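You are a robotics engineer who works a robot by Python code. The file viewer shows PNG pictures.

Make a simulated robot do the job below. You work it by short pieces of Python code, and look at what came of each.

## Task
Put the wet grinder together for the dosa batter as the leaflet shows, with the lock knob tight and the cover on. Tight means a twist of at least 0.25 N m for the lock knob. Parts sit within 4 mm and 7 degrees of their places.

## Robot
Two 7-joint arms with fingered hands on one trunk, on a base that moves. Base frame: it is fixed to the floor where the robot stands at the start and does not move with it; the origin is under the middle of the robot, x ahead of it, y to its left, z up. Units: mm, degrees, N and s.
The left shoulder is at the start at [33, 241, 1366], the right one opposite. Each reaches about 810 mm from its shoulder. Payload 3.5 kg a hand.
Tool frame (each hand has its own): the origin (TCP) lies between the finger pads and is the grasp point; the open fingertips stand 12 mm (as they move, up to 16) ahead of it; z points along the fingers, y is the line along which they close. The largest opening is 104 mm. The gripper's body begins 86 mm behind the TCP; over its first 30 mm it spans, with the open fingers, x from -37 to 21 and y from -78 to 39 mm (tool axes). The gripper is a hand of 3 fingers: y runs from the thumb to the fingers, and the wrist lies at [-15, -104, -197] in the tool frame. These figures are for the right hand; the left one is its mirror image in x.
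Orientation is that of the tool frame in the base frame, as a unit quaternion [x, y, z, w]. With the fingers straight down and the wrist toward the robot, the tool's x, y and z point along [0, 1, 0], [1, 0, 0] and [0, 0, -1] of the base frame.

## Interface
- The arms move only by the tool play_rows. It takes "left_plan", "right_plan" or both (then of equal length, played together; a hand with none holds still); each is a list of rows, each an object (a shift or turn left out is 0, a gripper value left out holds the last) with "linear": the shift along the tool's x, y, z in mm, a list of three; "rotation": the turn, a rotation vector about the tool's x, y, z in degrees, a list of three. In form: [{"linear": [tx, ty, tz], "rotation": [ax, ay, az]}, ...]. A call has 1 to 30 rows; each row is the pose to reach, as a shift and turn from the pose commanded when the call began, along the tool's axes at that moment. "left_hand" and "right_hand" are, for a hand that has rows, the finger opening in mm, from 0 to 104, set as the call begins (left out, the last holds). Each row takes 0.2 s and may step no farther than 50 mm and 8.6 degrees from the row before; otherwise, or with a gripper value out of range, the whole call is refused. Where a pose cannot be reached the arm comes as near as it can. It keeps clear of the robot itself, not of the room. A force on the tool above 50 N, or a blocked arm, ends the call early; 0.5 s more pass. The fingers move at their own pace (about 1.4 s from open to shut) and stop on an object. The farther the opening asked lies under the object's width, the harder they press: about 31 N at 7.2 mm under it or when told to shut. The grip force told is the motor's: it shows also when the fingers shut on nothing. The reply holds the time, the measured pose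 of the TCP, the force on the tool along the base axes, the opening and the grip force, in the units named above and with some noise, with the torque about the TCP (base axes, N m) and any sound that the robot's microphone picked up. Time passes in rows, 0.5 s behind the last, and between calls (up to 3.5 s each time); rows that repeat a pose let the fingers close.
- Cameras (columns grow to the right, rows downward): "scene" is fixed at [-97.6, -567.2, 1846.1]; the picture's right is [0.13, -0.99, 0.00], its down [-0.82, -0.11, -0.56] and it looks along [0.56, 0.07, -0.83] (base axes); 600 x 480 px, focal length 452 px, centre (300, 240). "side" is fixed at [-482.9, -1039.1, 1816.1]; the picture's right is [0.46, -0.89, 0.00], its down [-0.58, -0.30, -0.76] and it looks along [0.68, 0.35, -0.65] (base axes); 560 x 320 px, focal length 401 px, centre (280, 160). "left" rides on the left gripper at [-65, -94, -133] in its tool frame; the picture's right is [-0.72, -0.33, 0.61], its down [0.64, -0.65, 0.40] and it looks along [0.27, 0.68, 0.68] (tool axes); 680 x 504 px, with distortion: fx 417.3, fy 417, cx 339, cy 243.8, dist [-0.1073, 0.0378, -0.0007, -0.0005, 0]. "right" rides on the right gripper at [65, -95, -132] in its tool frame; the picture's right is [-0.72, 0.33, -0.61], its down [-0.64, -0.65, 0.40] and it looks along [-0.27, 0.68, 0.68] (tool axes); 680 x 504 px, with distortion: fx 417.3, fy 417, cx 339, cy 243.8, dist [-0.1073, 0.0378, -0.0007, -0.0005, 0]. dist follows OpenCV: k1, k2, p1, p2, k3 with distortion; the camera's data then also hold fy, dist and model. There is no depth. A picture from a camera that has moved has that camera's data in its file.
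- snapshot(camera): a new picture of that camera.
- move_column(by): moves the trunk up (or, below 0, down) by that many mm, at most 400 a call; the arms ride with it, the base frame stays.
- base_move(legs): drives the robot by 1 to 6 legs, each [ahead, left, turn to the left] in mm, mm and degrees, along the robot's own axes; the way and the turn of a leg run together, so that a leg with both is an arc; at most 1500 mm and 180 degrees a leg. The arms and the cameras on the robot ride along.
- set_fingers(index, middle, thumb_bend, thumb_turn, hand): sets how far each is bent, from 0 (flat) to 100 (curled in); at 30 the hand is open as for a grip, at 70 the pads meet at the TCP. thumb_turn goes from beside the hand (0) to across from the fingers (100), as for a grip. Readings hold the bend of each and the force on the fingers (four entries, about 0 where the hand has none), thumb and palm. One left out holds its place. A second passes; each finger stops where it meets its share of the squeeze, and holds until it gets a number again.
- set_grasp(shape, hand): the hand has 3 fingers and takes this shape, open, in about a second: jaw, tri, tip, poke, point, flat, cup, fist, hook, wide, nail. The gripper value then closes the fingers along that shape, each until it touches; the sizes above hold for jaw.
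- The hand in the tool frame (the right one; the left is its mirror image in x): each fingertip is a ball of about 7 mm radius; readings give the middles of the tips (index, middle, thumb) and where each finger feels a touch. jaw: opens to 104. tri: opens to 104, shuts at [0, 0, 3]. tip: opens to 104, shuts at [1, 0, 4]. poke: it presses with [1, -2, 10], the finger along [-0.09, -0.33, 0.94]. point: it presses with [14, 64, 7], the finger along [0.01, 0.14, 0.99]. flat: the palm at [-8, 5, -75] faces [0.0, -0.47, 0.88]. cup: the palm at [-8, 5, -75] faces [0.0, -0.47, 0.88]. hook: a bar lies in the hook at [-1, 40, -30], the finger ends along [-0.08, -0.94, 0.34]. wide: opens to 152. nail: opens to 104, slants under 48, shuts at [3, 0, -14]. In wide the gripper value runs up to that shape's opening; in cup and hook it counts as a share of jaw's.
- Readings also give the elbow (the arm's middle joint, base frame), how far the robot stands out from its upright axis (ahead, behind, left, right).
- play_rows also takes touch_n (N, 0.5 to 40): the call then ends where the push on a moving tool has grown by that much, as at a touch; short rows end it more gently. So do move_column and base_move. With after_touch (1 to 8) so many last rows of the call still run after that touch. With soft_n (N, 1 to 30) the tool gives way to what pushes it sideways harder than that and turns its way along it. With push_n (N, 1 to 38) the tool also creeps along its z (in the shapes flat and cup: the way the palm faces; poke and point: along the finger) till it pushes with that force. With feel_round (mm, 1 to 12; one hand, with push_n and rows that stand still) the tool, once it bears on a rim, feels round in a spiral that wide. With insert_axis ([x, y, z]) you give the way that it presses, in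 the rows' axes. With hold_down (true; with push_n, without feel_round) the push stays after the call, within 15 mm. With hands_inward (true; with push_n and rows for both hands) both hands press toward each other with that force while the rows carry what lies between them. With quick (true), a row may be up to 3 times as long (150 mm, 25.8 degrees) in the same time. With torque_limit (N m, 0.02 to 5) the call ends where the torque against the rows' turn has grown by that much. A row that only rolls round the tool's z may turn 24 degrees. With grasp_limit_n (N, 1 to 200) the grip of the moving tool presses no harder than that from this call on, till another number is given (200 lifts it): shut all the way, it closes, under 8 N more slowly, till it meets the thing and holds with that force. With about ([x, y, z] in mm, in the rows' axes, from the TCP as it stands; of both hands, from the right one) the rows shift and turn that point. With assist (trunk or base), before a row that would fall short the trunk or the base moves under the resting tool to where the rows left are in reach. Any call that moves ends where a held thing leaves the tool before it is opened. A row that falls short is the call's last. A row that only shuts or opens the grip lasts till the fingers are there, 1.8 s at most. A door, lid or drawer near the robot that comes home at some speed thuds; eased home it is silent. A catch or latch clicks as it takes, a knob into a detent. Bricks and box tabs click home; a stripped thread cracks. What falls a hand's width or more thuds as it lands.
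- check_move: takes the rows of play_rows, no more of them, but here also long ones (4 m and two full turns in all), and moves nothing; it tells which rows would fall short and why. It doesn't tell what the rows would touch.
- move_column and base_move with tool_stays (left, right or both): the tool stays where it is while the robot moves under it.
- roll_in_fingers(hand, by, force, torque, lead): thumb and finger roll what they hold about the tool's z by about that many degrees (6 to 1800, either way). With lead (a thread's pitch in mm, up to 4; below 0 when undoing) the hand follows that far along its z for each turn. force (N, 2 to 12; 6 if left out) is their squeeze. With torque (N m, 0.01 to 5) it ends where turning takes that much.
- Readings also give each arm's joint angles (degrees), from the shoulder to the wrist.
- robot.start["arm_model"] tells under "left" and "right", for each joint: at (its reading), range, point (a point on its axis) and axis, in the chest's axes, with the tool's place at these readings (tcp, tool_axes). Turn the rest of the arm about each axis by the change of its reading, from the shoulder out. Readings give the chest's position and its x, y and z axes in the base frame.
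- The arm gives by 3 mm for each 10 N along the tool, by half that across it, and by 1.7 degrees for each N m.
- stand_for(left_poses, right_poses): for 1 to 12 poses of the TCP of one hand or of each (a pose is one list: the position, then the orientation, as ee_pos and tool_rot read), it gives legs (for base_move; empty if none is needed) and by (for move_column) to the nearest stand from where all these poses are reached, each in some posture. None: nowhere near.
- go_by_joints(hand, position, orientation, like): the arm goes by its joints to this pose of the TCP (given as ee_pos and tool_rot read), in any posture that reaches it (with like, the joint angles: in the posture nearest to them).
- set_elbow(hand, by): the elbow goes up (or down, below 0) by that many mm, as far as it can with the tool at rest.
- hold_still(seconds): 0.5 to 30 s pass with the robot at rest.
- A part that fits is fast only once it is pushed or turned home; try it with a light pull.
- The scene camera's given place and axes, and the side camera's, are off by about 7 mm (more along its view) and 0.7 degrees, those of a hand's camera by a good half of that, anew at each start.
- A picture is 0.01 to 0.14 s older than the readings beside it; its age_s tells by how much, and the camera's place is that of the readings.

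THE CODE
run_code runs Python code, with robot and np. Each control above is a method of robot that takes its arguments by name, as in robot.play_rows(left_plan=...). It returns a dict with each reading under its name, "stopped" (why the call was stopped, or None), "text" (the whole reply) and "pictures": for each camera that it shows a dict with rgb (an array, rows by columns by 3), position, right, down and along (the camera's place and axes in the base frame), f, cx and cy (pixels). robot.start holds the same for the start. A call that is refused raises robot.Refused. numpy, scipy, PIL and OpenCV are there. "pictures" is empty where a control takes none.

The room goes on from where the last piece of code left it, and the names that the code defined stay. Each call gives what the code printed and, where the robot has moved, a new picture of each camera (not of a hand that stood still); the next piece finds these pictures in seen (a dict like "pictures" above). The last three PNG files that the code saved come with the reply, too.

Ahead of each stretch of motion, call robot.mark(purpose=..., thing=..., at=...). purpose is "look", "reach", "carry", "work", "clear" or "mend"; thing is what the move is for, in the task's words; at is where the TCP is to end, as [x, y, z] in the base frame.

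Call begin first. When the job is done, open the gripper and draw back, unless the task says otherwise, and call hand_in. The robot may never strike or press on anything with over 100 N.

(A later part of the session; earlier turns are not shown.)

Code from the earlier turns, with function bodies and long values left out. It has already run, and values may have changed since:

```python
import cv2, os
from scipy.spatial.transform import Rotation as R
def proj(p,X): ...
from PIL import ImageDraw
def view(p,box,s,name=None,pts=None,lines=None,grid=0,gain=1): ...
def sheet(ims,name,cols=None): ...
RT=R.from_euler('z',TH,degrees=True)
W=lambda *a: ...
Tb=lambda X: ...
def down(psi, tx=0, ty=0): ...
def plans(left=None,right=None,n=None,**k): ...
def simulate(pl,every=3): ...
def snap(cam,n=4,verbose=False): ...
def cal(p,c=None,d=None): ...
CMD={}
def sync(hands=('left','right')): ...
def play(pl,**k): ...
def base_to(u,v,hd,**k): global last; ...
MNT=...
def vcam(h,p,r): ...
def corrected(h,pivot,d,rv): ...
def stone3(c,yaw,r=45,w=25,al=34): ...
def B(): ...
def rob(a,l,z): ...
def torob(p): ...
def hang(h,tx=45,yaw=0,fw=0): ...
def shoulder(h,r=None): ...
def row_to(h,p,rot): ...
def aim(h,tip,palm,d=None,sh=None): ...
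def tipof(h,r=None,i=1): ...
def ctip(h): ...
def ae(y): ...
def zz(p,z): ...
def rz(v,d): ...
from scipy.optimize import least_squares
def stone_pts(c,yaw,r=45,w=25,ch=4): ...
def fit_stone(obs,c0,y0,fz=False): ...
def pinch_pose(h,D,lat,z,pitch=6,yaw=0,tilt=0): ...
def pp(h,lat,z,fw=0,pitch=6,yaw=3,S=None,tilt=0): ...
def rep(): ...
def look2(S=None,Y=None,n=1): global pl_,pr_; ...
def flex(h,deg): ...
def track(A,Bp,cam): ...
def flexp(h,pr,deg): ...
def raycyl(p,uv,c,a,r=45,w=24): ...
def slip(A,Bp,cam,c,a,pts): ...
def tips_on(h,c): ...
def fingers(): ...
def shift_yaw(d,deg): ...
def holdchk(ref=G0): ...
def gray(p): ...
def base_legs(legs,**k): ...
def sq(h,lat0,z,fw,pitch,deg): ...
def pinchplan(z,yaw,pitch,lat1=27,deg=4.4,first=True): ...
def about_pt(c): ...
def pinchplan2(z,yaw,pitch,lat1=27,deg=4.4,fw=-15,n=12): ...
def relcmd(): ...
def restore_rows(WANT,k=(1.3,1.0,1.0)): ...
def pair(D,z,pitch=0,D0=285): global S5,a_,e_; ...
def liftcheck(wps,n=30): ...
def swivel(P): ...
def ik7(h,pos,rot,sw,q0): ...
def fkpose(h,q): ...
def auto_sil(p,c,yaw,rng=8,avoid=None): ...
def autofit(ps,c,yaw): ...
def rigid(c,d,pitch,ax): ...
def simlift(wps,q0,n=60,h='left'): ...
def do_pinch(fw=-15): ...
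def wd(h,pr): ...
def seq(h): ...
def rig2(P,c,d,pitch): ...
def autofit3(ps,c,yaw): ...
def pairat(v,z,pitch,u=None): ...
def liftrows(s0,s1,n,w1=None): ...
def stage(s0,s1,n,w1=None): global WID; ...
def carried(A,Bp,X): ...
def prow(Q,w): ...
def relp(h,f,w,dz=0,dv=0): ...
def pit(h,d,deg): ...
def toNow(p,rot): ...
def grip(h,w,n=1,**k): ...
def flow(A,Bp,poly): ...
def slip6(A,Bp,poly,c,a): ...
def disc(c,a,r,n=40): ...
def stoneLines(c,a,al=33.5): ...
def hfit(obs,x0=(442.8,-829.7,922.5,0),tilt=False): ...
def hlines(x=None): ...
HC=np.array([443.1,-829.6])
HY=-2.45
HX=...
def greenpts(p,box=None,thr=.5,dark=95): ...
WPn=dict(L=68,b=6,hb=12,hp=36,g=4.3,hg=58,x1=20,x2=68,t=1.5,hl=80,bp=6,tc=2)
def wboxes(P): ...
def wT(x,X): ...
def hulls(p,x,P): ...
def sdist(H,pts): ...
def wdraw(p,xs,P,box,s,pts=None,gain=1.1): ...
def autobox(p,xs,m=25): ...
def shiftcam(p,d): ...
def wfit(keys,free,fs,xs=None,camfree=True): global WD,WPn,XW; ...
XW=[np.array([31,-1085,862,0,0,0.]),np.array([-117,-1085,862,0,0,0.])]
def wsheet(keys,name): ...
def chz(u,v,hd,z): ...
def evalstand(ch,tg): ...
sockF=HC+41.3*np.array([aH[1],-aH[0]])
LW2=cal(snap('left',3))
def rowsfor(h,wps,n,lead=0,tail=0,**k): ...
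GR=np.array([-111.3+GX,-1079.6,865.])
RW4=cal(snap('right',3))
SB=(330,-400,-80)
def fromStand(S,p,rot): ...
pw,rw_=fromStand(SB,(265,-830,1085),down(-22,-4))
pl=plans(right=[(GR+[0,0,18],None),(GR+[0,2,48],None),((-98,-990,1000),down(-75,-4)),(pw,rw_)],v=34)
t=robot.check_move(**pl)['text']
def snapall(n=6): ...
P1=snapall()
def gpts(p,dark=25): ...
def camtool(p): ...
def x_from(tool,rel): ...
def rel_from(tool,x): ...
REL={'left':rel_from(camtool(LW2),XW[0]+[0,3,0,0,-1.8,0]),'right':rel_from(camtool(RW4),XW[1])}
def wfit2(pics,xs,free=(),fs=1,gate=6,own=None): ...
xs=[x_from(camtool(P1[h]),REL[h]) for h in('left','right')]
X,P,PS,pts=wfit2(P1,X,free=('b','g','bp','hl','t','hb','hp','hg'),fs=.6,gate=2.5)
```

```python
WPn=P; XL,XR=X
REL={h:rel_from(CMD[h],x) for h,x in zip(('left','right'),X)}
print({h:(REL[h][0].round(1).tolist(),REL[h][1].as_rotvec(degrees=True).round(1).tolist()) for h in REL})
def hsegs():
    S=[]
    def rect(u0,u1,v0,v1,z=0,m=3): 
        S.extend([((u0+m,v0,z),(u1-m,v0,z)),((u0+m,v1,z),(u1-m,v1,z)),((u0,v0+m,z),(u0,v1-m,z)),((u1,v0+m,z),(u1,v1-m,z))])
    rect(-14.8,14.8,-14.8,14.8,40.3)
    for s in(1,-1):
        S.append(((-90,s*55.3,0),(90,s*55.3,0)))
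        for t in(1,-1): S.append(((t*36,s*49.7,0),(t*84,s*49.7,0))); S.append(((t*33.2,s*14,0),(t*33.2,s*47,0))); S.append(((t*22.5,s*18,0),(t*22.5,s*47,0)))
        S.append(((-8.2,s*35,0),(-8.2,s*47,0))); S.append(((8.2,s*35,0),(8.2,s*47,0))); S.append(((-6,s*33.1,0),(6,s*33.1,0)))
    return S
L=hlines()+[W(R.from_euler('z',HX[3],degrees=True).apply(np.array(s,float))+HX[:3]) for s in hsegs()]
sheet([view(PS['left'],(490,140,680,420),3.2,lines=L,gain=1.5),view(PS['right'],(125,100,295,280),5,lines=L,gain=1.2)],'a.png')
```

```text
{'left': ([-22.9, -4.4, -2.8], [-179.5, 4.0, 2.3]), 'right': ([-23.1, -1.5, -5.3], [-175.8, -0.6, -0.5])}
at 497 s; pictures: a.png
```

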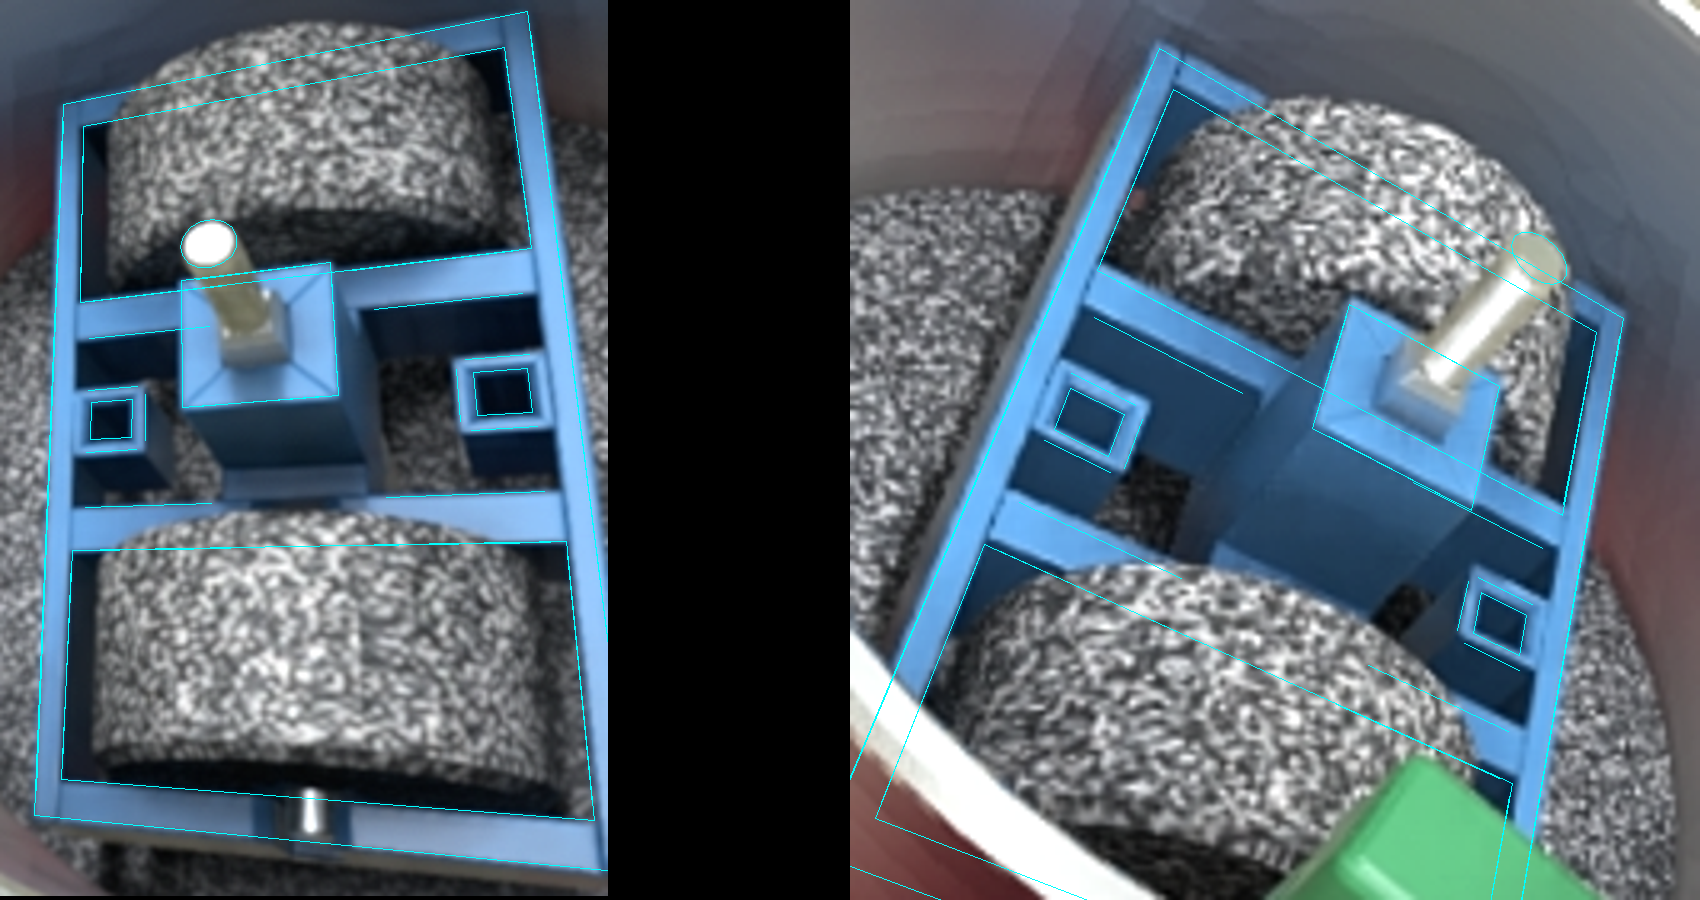

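```python
def tool_for(h,x):
    Rw=RT*R.from_euler('z',x[3],degrees=True)*R.from_rotvec([x[4],x[5],0],degrees=True); rot=Rw*REL[h][1].inv(); return Tb(W(np.array(x[:3],float))-rot.apply(REL[h][0])),rot
robot.mark(purpose='carry',thing='first wiper',at=W(441,-894,963).tolist())
xt=np.array([*sockF,999,HY-90,0,0])
pl=plans(left=[tool_for('left',xt+[8,0,99,3,0,0]),tool_for('left',xt+[0,0,55,0,0,0]),tool_for('left',xt)],v=28); t=robot.check_move(**pl)['text']; print(len(pl['left_plan']),t.split('\n')[0])
if t.startswith('every'):
    r=play(pl); P2=snapall()
    xs=[x_from(CMD[h],REL[h]) for h in('left','right')]
    X,_,PS,pts=wfit2({k:P2[k] for k in('left','right')},xs,fs=.7,gate=4)
    def both_draw(PS,X,bl,br):
        out=[]
        for k,bx,g in(('left',bl,1.7),('right',br,1.3)):
            s=800/(bx[2]-bx[0]); im=wdraw(PS[k],X,WPn,bx,s,None,g); d=ImageDraw.Draw(im)
            for Lx in L: d.line([((a-bx[0]+.5)*s,(b-bx[1]+.5)*s) for a,b in proj(PS[k],Lx)],fill=(0,255,255))
            out.append(im)
        sheet(out,'a.png')
    both_draw(PS,X,(380,240,560,420),(200,130,320,250))
```

```text
12 every row is in reach
t 500.7 stopped: None | base [ 328.8 -402.3] -80.1 chest [ 337.5 -435.5 1237.2] pitch 6.0
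  left [ 433.4 -892.2  994.2] psi 175.1 lean [-0.6  1.5] F [-0.2 -0.  -1.2] M [0.002, -0.022, 0.01] w 3.8 g 30.6
     q [ 71.  12. -52.  68.  87. -89. -57.] elbow [ 665. -682. 1123.] ff [21.3, 10.3, 0.1, 0.1, 31.6, 0.0]
  >> left joints allow a turn about the tool's z of: [40.0, -210.0]
  >> stops so far: 2, the hardest at 54 N
[[442.29, -870.58, 998.91, -92.19, -0.78, -0.19], [255.21, -851.7, 1090.75, 67.89, -0.01, 0.53]] {} 73.1 {'left': 288, 'right': 371}
at 501 s; pictures: scene, left, side, a.png
```

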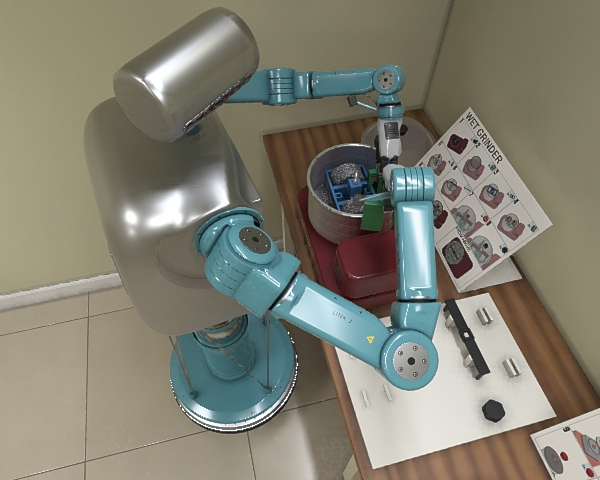

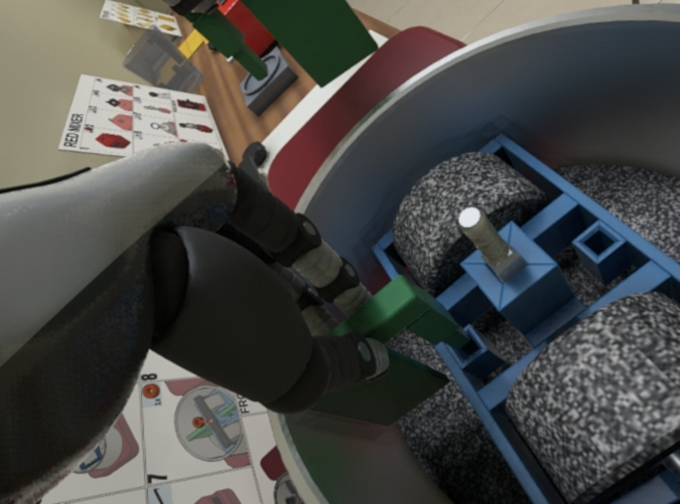

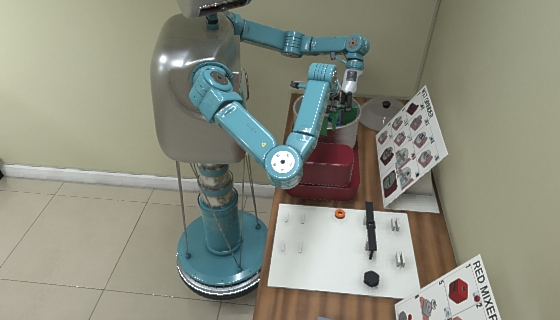

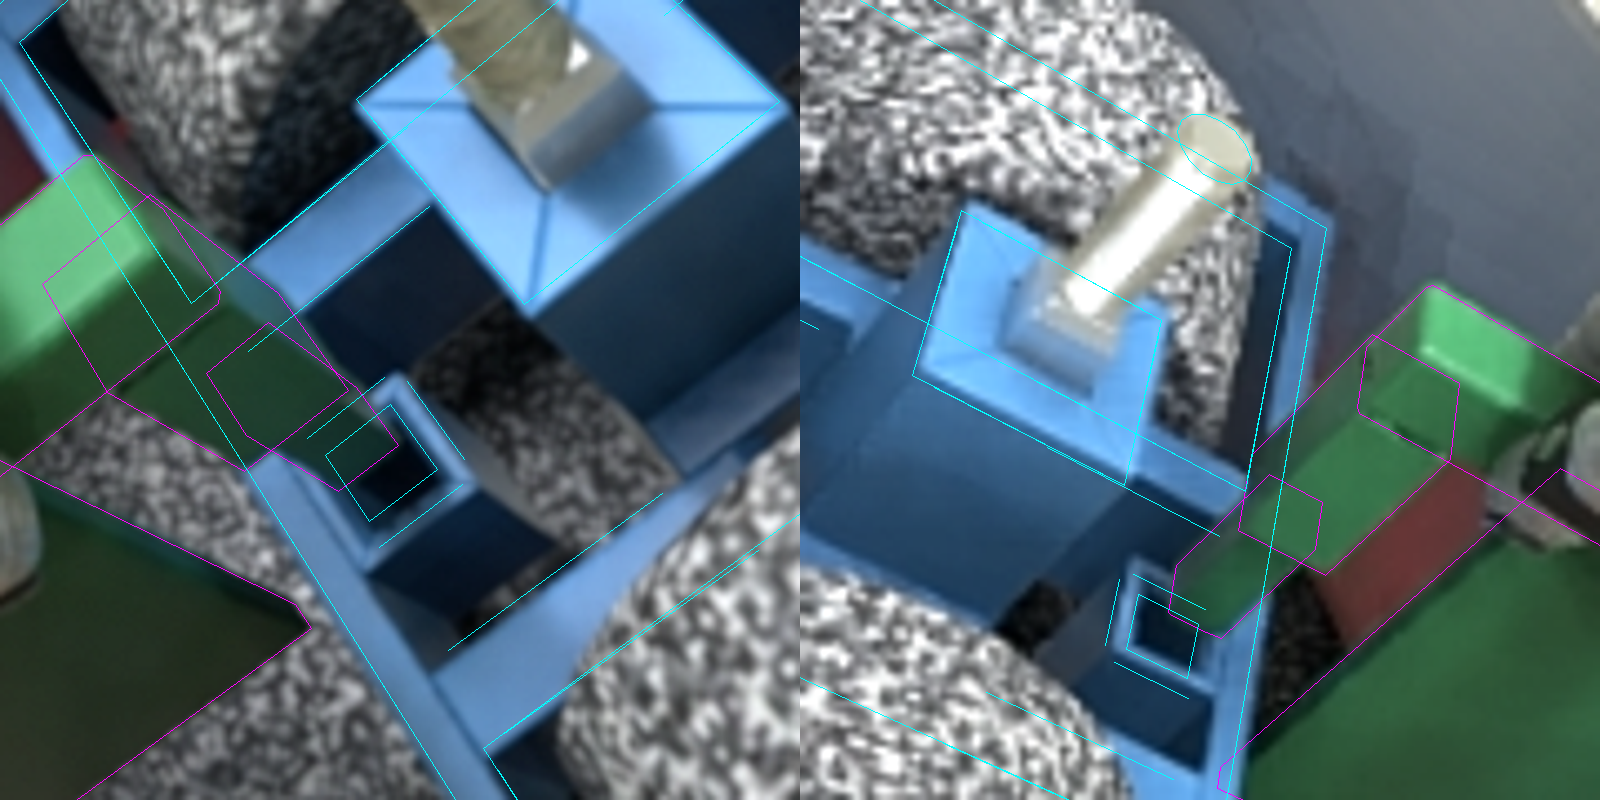

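```python
def edges_along(p,A,Bq,search=3,step=4,minstr=6,chan=(0,0,1)):
    a,b=proj(p,np.array([A,Bq])); n=max(2,int(np.linalg.norm(b-a)/step)); Xs=A+(Bq-A)*np.linspace(0,1,n)[:,None]; uv=proj(p,Xs)
    t=(b-a)/np.linalg.norm(b-a); nn=np.array([-t[1],t[0]]); I=p['rgb'].astype(np.float32); g=I@np.float32(chan); s=np.arange(-search-1,search+1.01,.25); out=[]
    for X_,x in zip(Xs,uv):
        if not(6<x[0]<g.shape[1]-7 and 6<x[1]<g.shape[0]-7): continue
        Q=(x+s[:,None,None]*nn+np.array([-1.5,0,1.5])[None,:,None]*t).astype(np.float32); v=cv2.remap(g,Q[...,0],Q[...,1],cv2.INTER_CUBIC).mean(1)
        C=cv2.remap(I,Q[...,0],Q[...,1],cv2.INTER_LINEAR).mean(1); d=np.abs(np.convolve(np.gradient(v)*4,[1,2,3,2,1],'same')/9); k=np.argmax(d[4:-4])+4
        cb=C[np.argmax(v)]
        if d[k]<minstr or k<=4 or k>=len(s)-5 or cb[2]<1.35*cb[0]: continue
        out.append((X_,x+nn*(s[k]+.125*(d[k-1]-d[k+1])/(d[k-1]-2*d[k]+d[k+1]+1e-9)),nn))
    return out
def hauto(PS,x0=None):
    x=np.array(HX if x0 is None else x0,float)
    for search in(3,2):
        Rz=R.from_euler('z',x[3],degrees=True); obs=[]
        for k,p in PS.items():
            E=sum([edges_along(p,*W(Rz.apply(np.array(s,float))+x[:3]),search) for s in hsegs()],[])
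            if E: obs.append((p,Rz.inv().apply(Tb(np.array([e[0] for e in E]))-x[:3]),np.array([e[1] for e in E]),np.array([e[2] for e in E])))
        def res(z): return np.r_[np.concatenate([((proj(p,W(R.from_euler('z',z[3],degrees=True).apply(Xl)+z[:3]))-U)*N).sum(1) for p,Xl,U,N in obs]),(z[2]-923)*.5]
        s=least_squares(res,x,loss='cauchy',f_scale=.5); x=s.x
    print('holder',x.round(2).tolist(),[len(o[1]) for o in obs],np.median(abs(s.fun)).round(2)); return x
def sock(x,s): return x[:3]+R.from_euler('z',x[3],degrees=True).apply([0,s*41.3,0])
Hx=hauto(PS); print('socket',sock(Hx,-1),'peg tip',Tb(wT(X[0],np.array([0,0,-68.3]))))
for k in PS: hauto({k:PS[k]})
```

```text
holder [444.4, -829.81, 924.62, -2.57] [313, 164] 0.35
socket [ 442.6 -871.1  924.6] peg tip [ 441.3 -870.8  930.6]
holder [444.93, -829.92, 925.58, -2.39] [318] 0.28
holder [442.66, -829.36, 926.11, -2.32] [165] 0.15
at 501 s; pictures: none, as the robot has not moved
```

```python
tip=Tb(wT(X[0],np.array([0,0,-68.3]))); sk=sock(Hx,-1); ax=ae(X[0][3])[0]
p1,r1=corrected('left',tip,(sk[0]-tip[0]-.1,sk[1]-tip[1],0),ax*.6+np.array([0,0,-.3]))
pl={'left_plan':[row_to('left',p1-[0,0,dz],r1) for dz in (1,3,5,7.5,10,14,18,22,26,29,31.5,33.5,35.5)]}
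r=play(pl,touch_n=4); print(Tb(r['left_ee_pos'])[2]-p1[2],r['left_fingertips'])
P3=snapall(3); xs=[x_from(CMD[h],REL[h]) for h in('left','right')]
X3,_,PS,pts=wfit2({k:P3[k] for k in('left','right')},xs,fs=.7,gate=4); Hx3=hauto(PS,Hx); L=hlines(Hx3)
both_draw(PS,X3,(350,230,530,410),(200,130,320,250))
```

```text
t 503.6 stopped: None | base [ 328.8 -402.3] -80.1 chest [ 337.2 -435.3 1237.3] pitch 5.9
  left [ 435.3 -893.7  962. ] psi 174.7 lean [0.  1.2] F [-1.8 -1.5  3.1] M [0.02, 0.024, 0.05] w 4.5 g 31.0
     q [ 68.  11. -54.  66.  86. -87. -60.] elbow [ 662. -676. 1109.] ff [21.3, 9.4, 0.0, 0.1, 29.1, 0.0]
  >> left joints allow a turn about the tool's z of: [40.0, -210.0]
  >> stops so far: 2, the hardest at 54 N
-33.58986844607898 [[-4.6, 6.1, 3.4], [11.1, 7.6, 3.1], [1.9, -16.3, 3.3]]
[[443.35, -871.97, 965.64, -96.97, 1.08, 0.04], [255.38, -851.53, 1090.17, 67.94, 0.13, 0.51]] {} 53.0 {'left': 156, 'right': 303}
holder [444.66, -829.76, 924.17, -2.38] [351, 162] 0.58
at 504 s; pictures: scene, left, side, a.png
```

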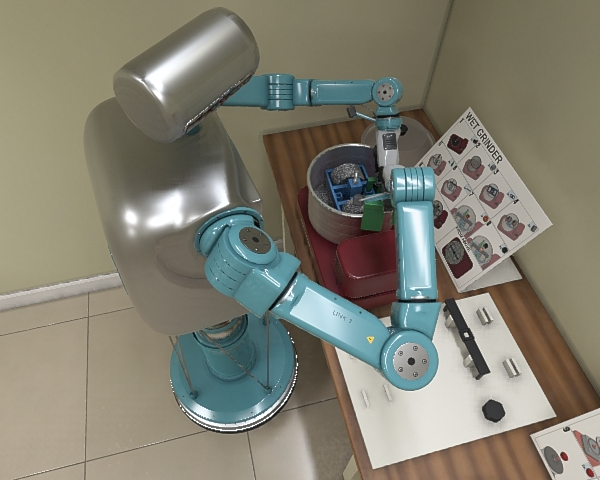

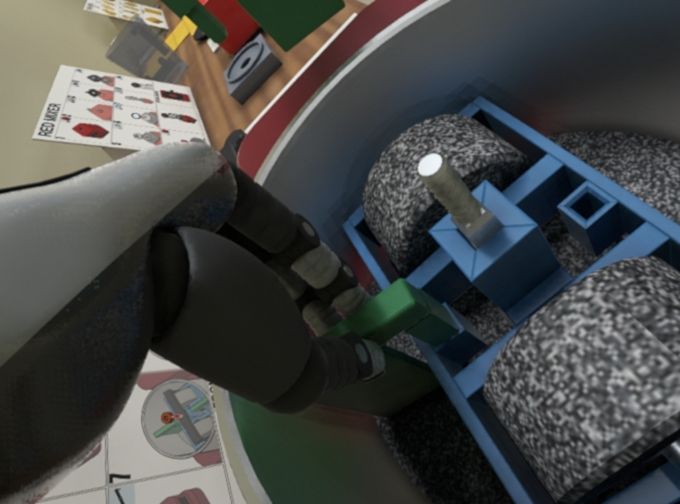

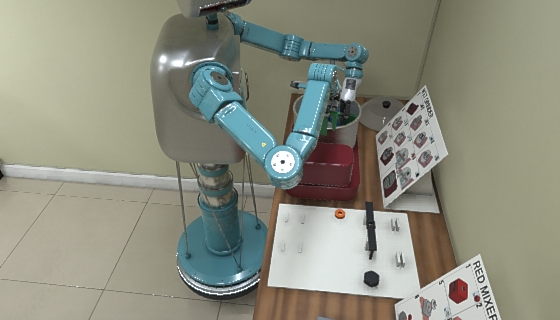

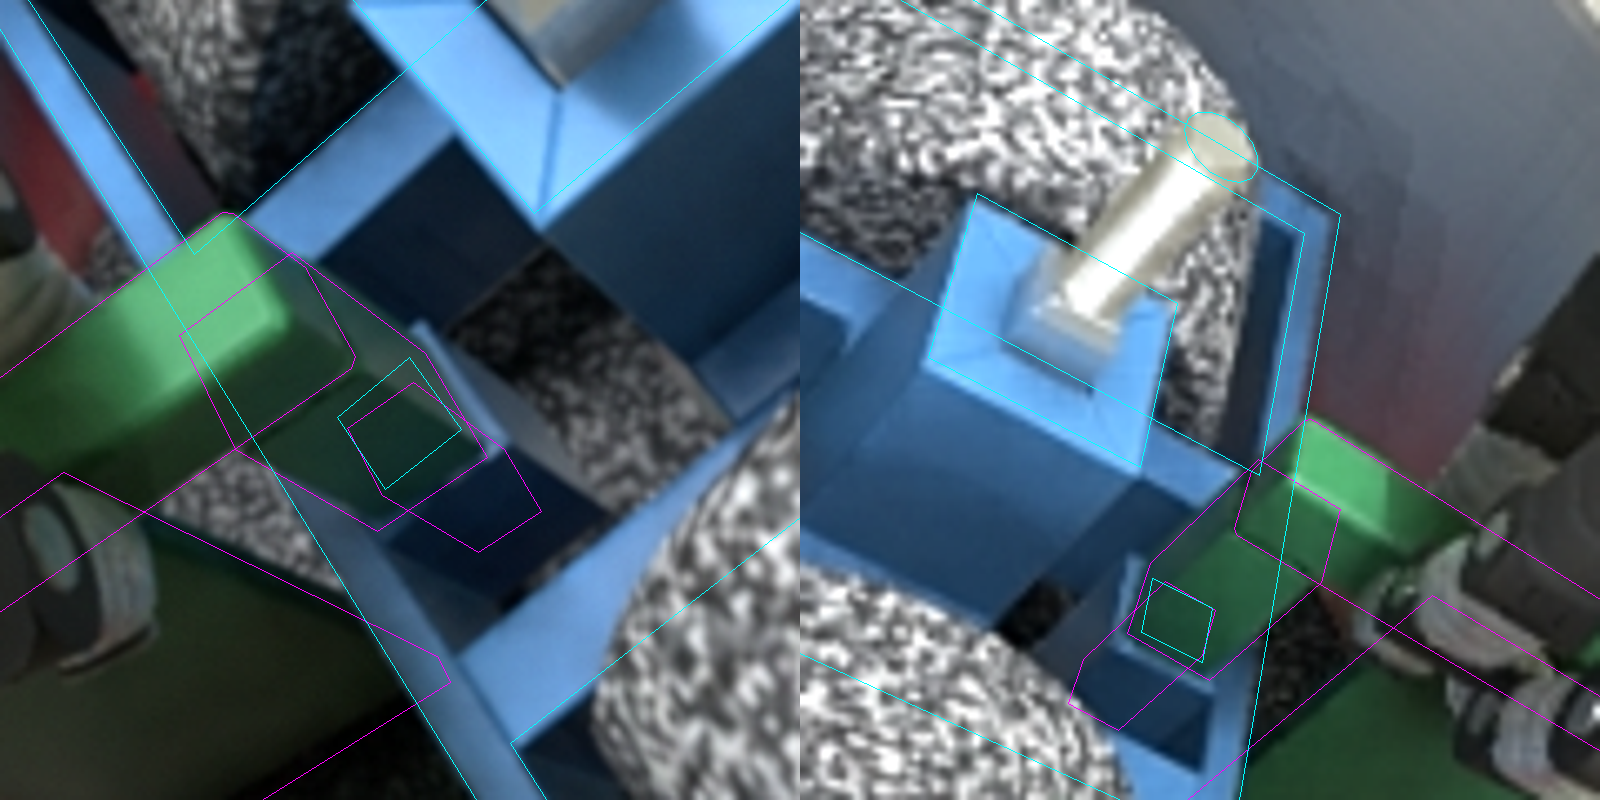

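```python
sheet([view(P2['left'],(300,250,500,420),4,gain=2.2,grid=20),view(P3['left'],(300,250,500,420),4,gain=2.2,grid=20),view(P3['right'],(230,170,330,255),8,gain=1.5,grid=10),view(P3['scene'],(340,150,400,201),13.3,gain=1.3,grid=10)],'a.png',2)
```

```text
at 504 s; pictures: a.png
```

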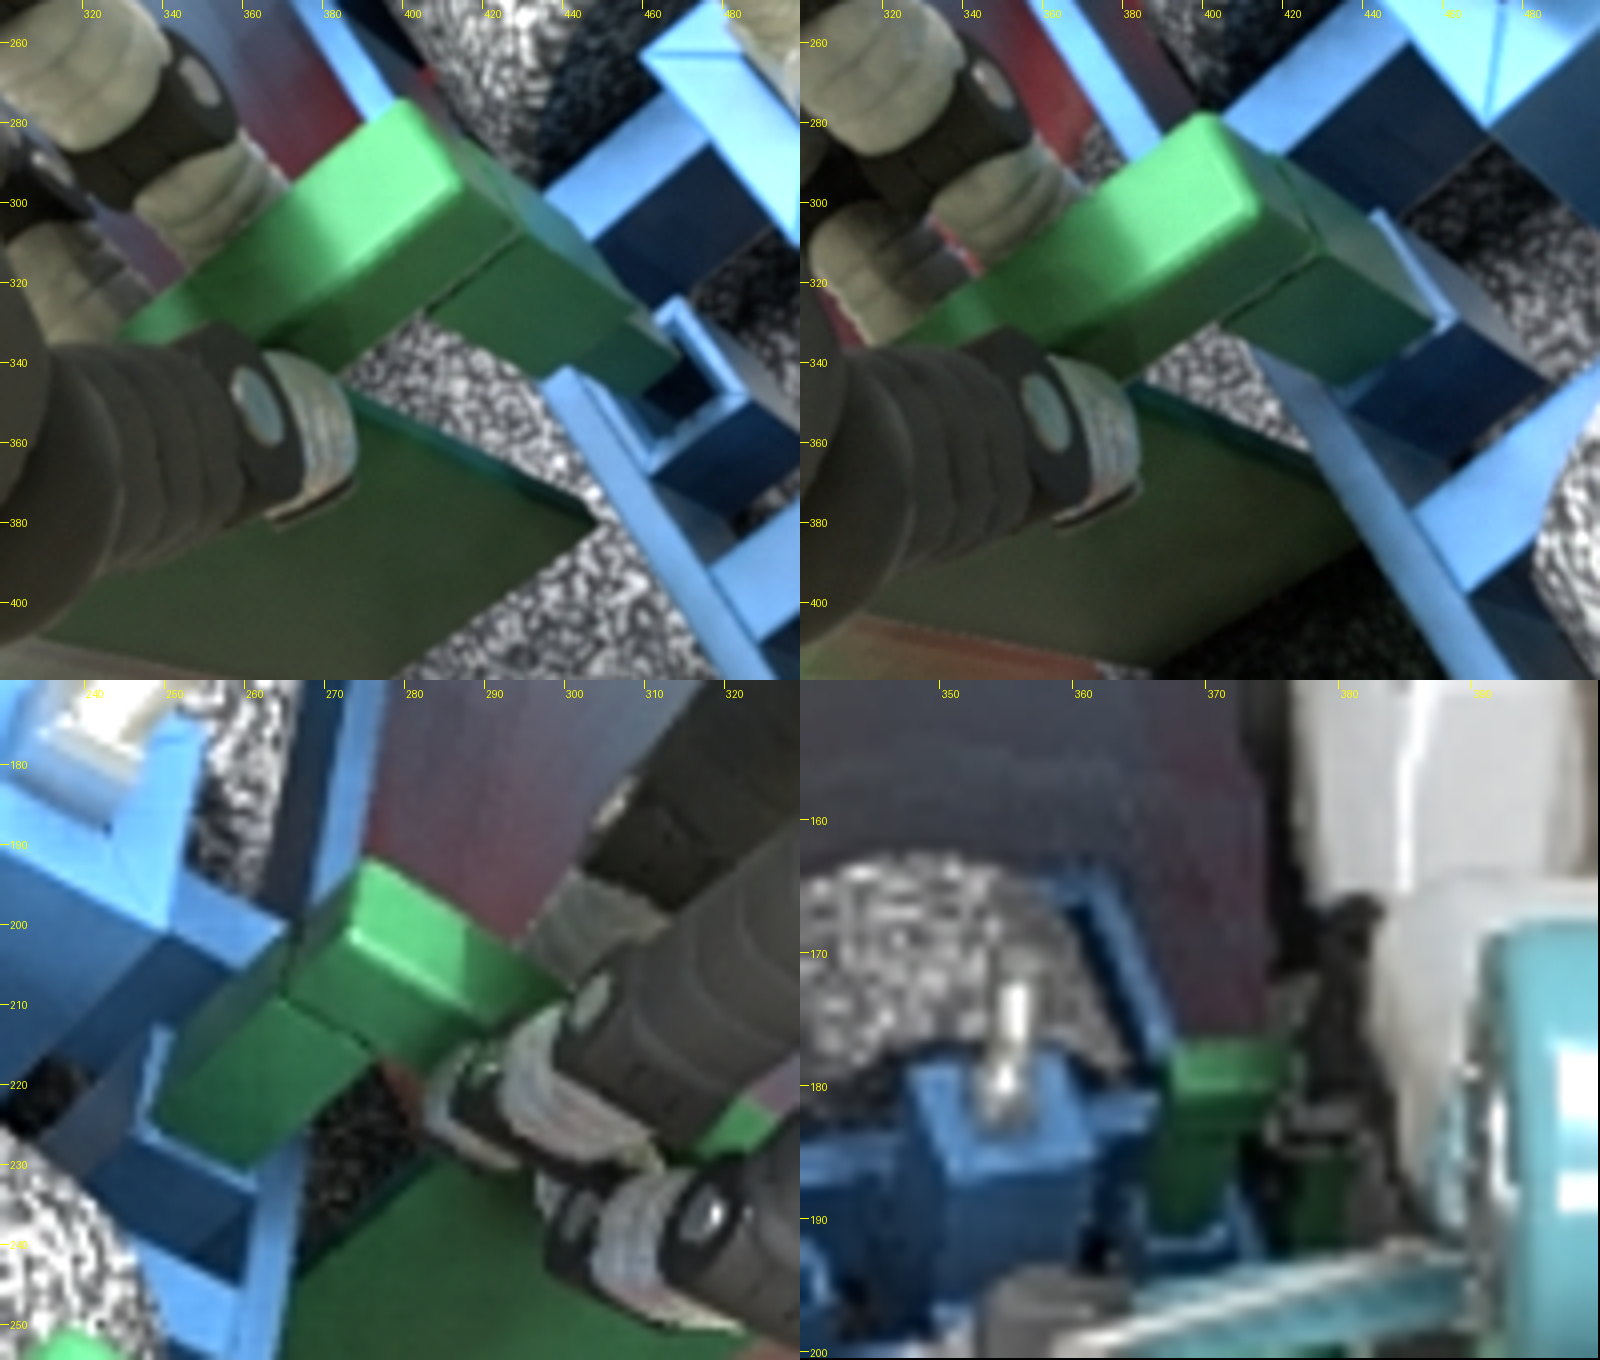

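```python
P3=snapall(6)
X3,_,PS,pts=wfit2({k:P3[k] for k in('left','right')},X3,fs=.5,gate=2.5); X3,_,PS,pts=wfit2({k:P3[k] for k in('left','right')},X3,fs=.4,gate=1.5); Hx3=hauto(PS,Hx); print(sock(Hx3,-1))
sheet([wdraw(PS['left'],X3,WPn,(290,250,490,440),4,pts['left'],2.2),wdraw(PS['right'],X3,WPn,(230,170,340,275),7.2,pts['right'],1.5)],'a.png')
```

```text
[[443.47, -871.87, 965.82, -97.23, 1.18, -0.19], [255.38, -851.62, 1090.24, 67.91, 0.12, 0.48]] {} 28.2 {'left': 152, 'right': 292}
[[443.59, -871.9, 965.93, -97.85, 1.32, -0.04], [255.37, -851.69, 1090.27, 67.85, 0.11, 0.47]] {} 15.0 {'left': 123, 'right': 275}
holder [444.83, -829.84, 924.56, -2.21] [349, 163] 0.51
[ 443.2 -871.1  924.6]
at 504 s; pictures: a.png
```

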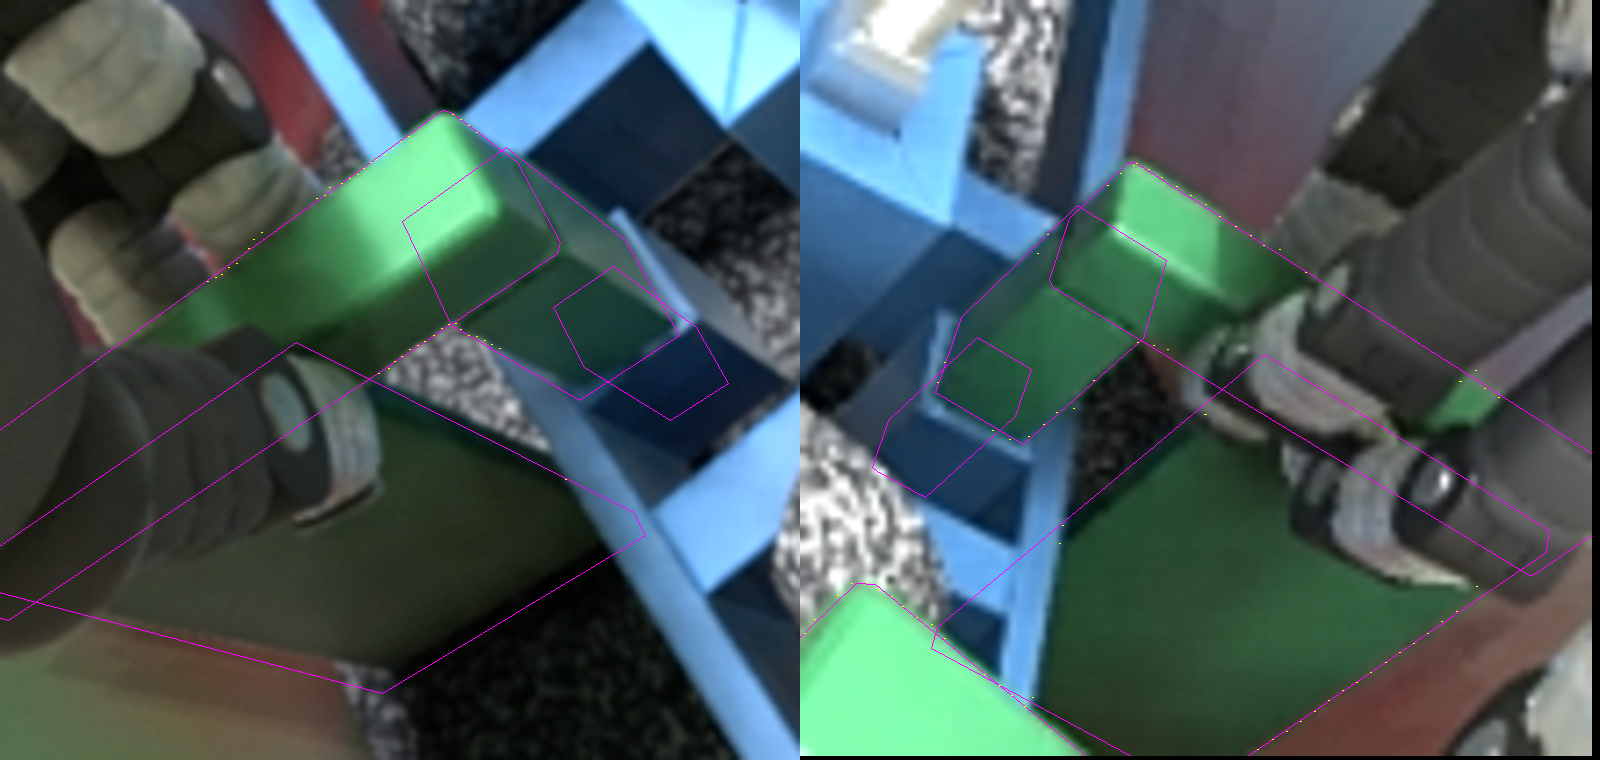

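```python
robot.mark(purpose='work',thing='first wiper',at=W(436,-894,962).tolist())
sk=sock(Hx3,-1)
Q=[corrected('left',sk,(-.6*f,-.3*f,.3*f),(0,0,4*f)) for f in(.3,.7,1)]
r=play({'left_plan':[row_to('left',*q) for q in Q]}); print(r['left_fingertips'])
P4=snapall(5); x0=X3.copy(); x0[0,3]+=4
X4,_,PS,pts=wfit2({k:P4[k] for k in('left','right')},x0,fs=.5,gate=3.5); Hx4=hauto(PS,Hx)
sheet([wdraw(PS['left'],X4,WPn,(290,250,490,440),4,pts['left'],2.2),wdraw(PS['right'],X4,WPn,(230,170,340,275),7.2,pts['right'],1.5)],'a.png')
```

```text
t 504.5 stopped: None | base [ 328.8 -402.3] -80.1 chest [ 337.5 -435.3 1237.2] pitch 6.0
  left [ 435.7 -895.   961.8] psi 178.5 lean [-0.   1.5] F [-0.5 -1.4  2.8] M [0.004, 0.009, 0.01] w 4.2 g 31.5
     q [ 68.  12. -53.  69.  84. -85. -56.] elbow [ 670. -671. 1108.] ff [19.9, 9.4, 0.0, 0.0, 28.9, 0.1]
  >> left joints allow a turn about the tool's z of: [40.0, -130.0]
  >> stops so far: 2, the hardest at 54 N
[[-4.6, 7.5, 3.2], [8.7, 7.9, 3.7], [0.8, -14.7, 2.6]]
[[443.48, -872.03, 966.51, -94.29, -0.39, 0.92], [256.67, -853.2, 1090.09, 70.97, 0.91, -0.95]] {} 37.2 {'left': 104, 'right': 296}
holder [444.75, -829.61, 925.78, -1.94] [332, 153] 0.27
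at 504 s; pictures: scene, left, side, a.png
```

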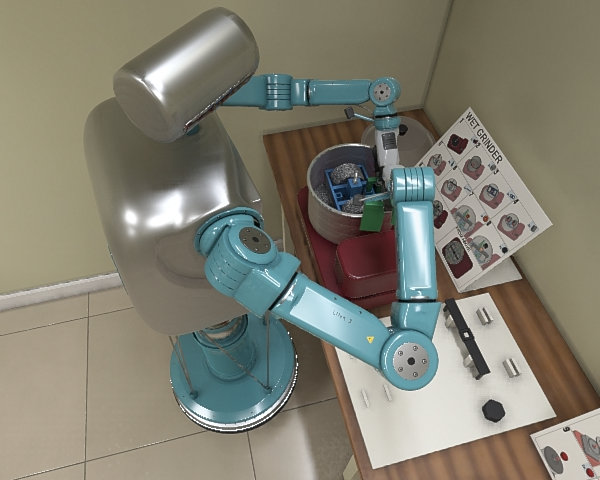

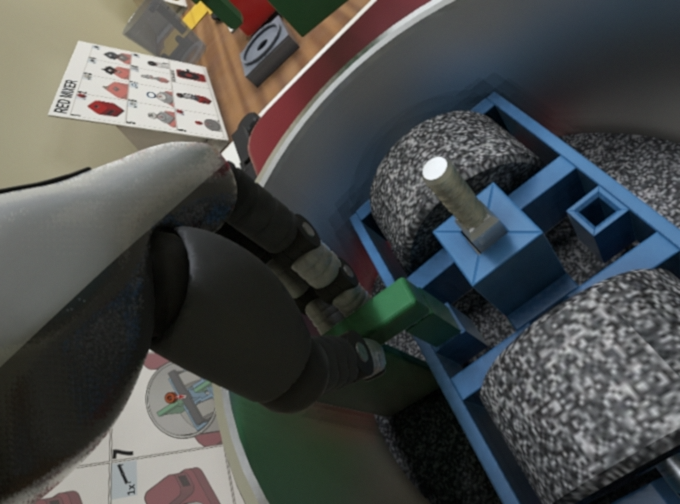

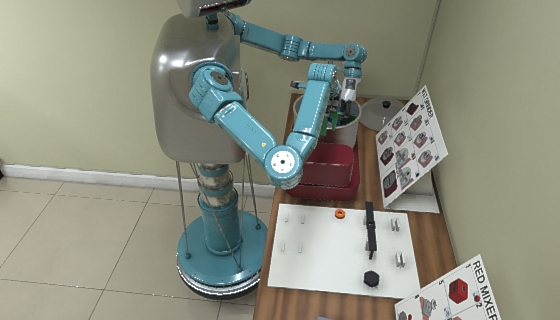

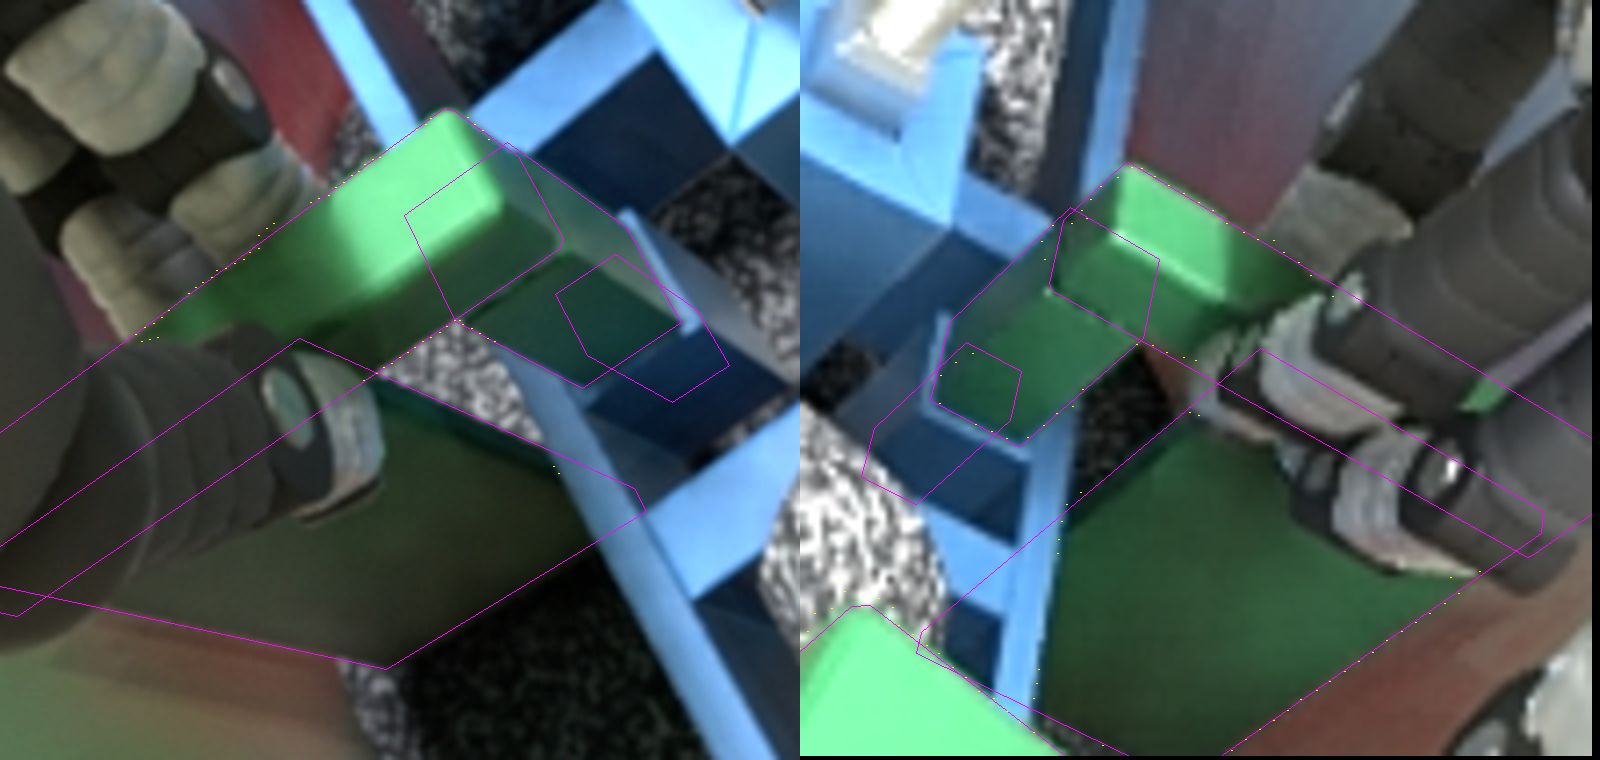

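```python
HX=np.array([444.,-829.7,924.3,-2.2]); L=hlines()
pL=Tb(CMD['left'][0]); obsL=(np.array([565.,-895,1090]),down(-152))
print(proj(vcam('left',*obsL),W(np.array([sock(HX,1),sock(HX,-1)]))).round())
xt=np.array([*sock(HX,1)[:2],1004,HX[3]+90,0,0])
wl=[(pL+[0,0,3],None),(pL+[0,0,40],None),(pL+[25,0,95],down(-175)),obsL]
wr=[tool_for('right',xt+[-70,-15,96,-6,0,0]),tool_for('right',xt+[-8,0,92,0,0,0]),tool_for('right',xt+[0,0,55,0,0,0]),tool_for('right',xt)]
n=23
pl={'left_plan':rowsfor('left',wl,n,lead=2,tail=9,v=28),'right_plan':rowsfor('right',wr,n,lead=9,v=28)}
t=robot.check_move(**pl)['text']; print(t.split('\n')[0]); simulate(pl,3)
```

```text
[[616. 199.]
 [502. 228.]]
every row is in reach
left 23 rows
   2 [ 436. -894.  966.] 0 33 [ 71.  14. -59.  69.  89. -82. -55.] elb [ 676. -676. 1121.]
   5 [ 441. -894. 1024.] 0 32 [ 78.  17. -61.  73.  95. -83. -49.] elb [ 691. -683. 1156.]
   8 [ 478. -894. 1068.] 0 34 [ 82.  25. -62.  80.  97. -81. -40.] elb [ 730. -669. 1181.]
   11 [ 539. -895. 1088.] 0 37 [ 84.  36. -62.  86.  97. -78. -30.] elb [ 775. -640. 1195.]
   14 [ 565. -895. 1090.] 0 39 [ 85.  40. -63.  88.  97. -76. -27.] elb [ 791. -625. 1200.]
   17 [ 565. -895. 1090.] 0 39 [ 85.  40. -64.  88.  97. -76. -27.] elb [ 792. -625. 1202.]
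   20 [ 565. -895. 1090.] 0 40 [ 86.  40. -64.  88.  98. -75. -27.] elb [ 792. -625. 1203.]
   22 [ 565. -895. 1090.] 0 40 [ 86.  40. -65.  88.  98. -75. -27.] elb [ 792. -625. 1204.]
right 23 rows
   2 [ 265. -831. 1085.] 0 17 [ 66.  53. -46. 127.  81. -75.   8.] elb [ -88. -716. 1154.]
   5 [ 265. -831. 1085.] 0 17 [ 69.  54. -50. 127.  82. -73.   9.] elb [ -93. -716. 1164.]
   8 [ 265. -831. 1085.] 0 17 [ 72.  55. -53. 127.  83. -71.   9.] elb [ -96. -715. 1172.]
   11 [ 307. -809. 1091.] 0 17 [ 76.  48. -57. 127.  82. -71.  11.] elb [ -66. -741. 1177.]
   14 [ 372. -784. 1095.] 0 20 [ 82.  37. -64. 124.  81. -71.  13.] elb [  -9. -773. 1184.]
   17 [ 440. -765. 1091.] 0 28 [ 85.  24. -69. 116.  80. -68.  12.] elb [  56. -793. 1191.]
   20 [ 448. -765. 1023.] 0 29 [ 79.  24. -76. 115.  72. -62.  10.] elb [  55. -785. 1156.]
   22 [ 448. -765.  999.] 0 30 [ 76.  24. -77. 114.  69. -60.   9.] elb [  53. -781. 1143.]
at 504 s; pictures: scene, side
```

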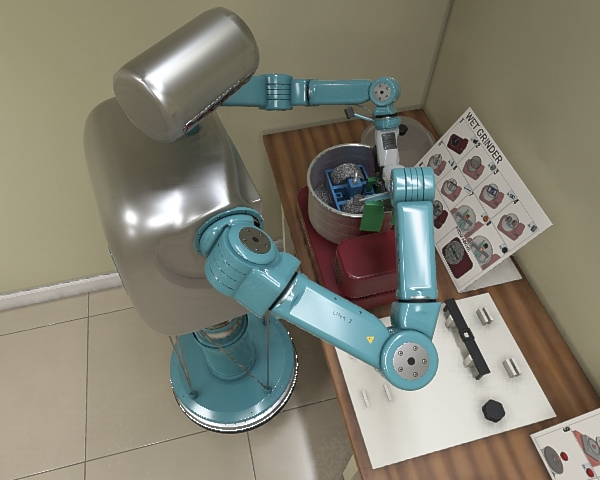

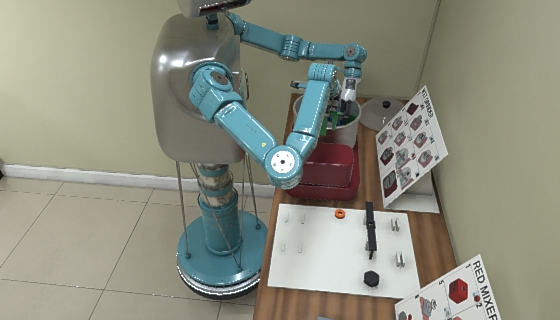

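```python
robot.mark(purpose='clear',thing='first wiper',at=W(obsL[0]).tolist())
r=play({'left_plan':rowsfor('left',wl,12,lead=2,v=28)},left_hand=42)
PA=snapall(4)
XA,_,PS,pts=wfit2({k:PA[k] for k in('left','right','scene')},[X4[0],x_from(CMD['right'],REL['right'])],fs=.6,gate=4); HxA=hauto({k:PS[k] for k in('left','right')},HX)
REL['right']=rel_from(CMD['right'],XA[1]); print(REL['right'][0],REL['right'][1].as_rotvec(degrees=True))
sheet([wdraw(PS['left'],XA,WPn,(400,160,580,340),4,pts['left'],1.8),wdraw(PS['right'],XA,WPn,(130,160,370,400),3,pts['right'],1.3)],'a.png')
```

```text
t 508.5 stopped: None | base [ 328.8 -402.3] -80.1 chest [ 338.3 -435.5 1238.1] pitch 5.9
  left [ 565.8 -894.4 1090.5] psi -151.8 lean [-0.1 -0.4] F [ 0.2 -0.6 -0.1] M [0.002, -0.022, 0.0] w 41.9 g 0.2
     q [ 73.  33. -43.  88.  85. -88. -26.] elbow [ 766. -636. 1153.] ff [0.0, 0.0, 0.0, 0.1, 0.0, 0.1]
  >> left joints allow a turn about the tool's z of: [70.0, -210.0]
  >> stops so far: 2, the hardest at 54 N
[[442.75, -873.67, 967.53, -94.3, 0.04, 2.17], [257.11, -852.52, 1090.6, 74.09, -0.46, -0.72]] {} 49.0 {'left': 85, 'right': 279, 'scene': 85}
holder [444.33, -829.77, 925.31, -2.1] [248, 163] 0.42
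[-23.    0.9  -5.7] [-176.1    9.2    1.7]
at 509 s; pictures: scene, left, side, a.png
```

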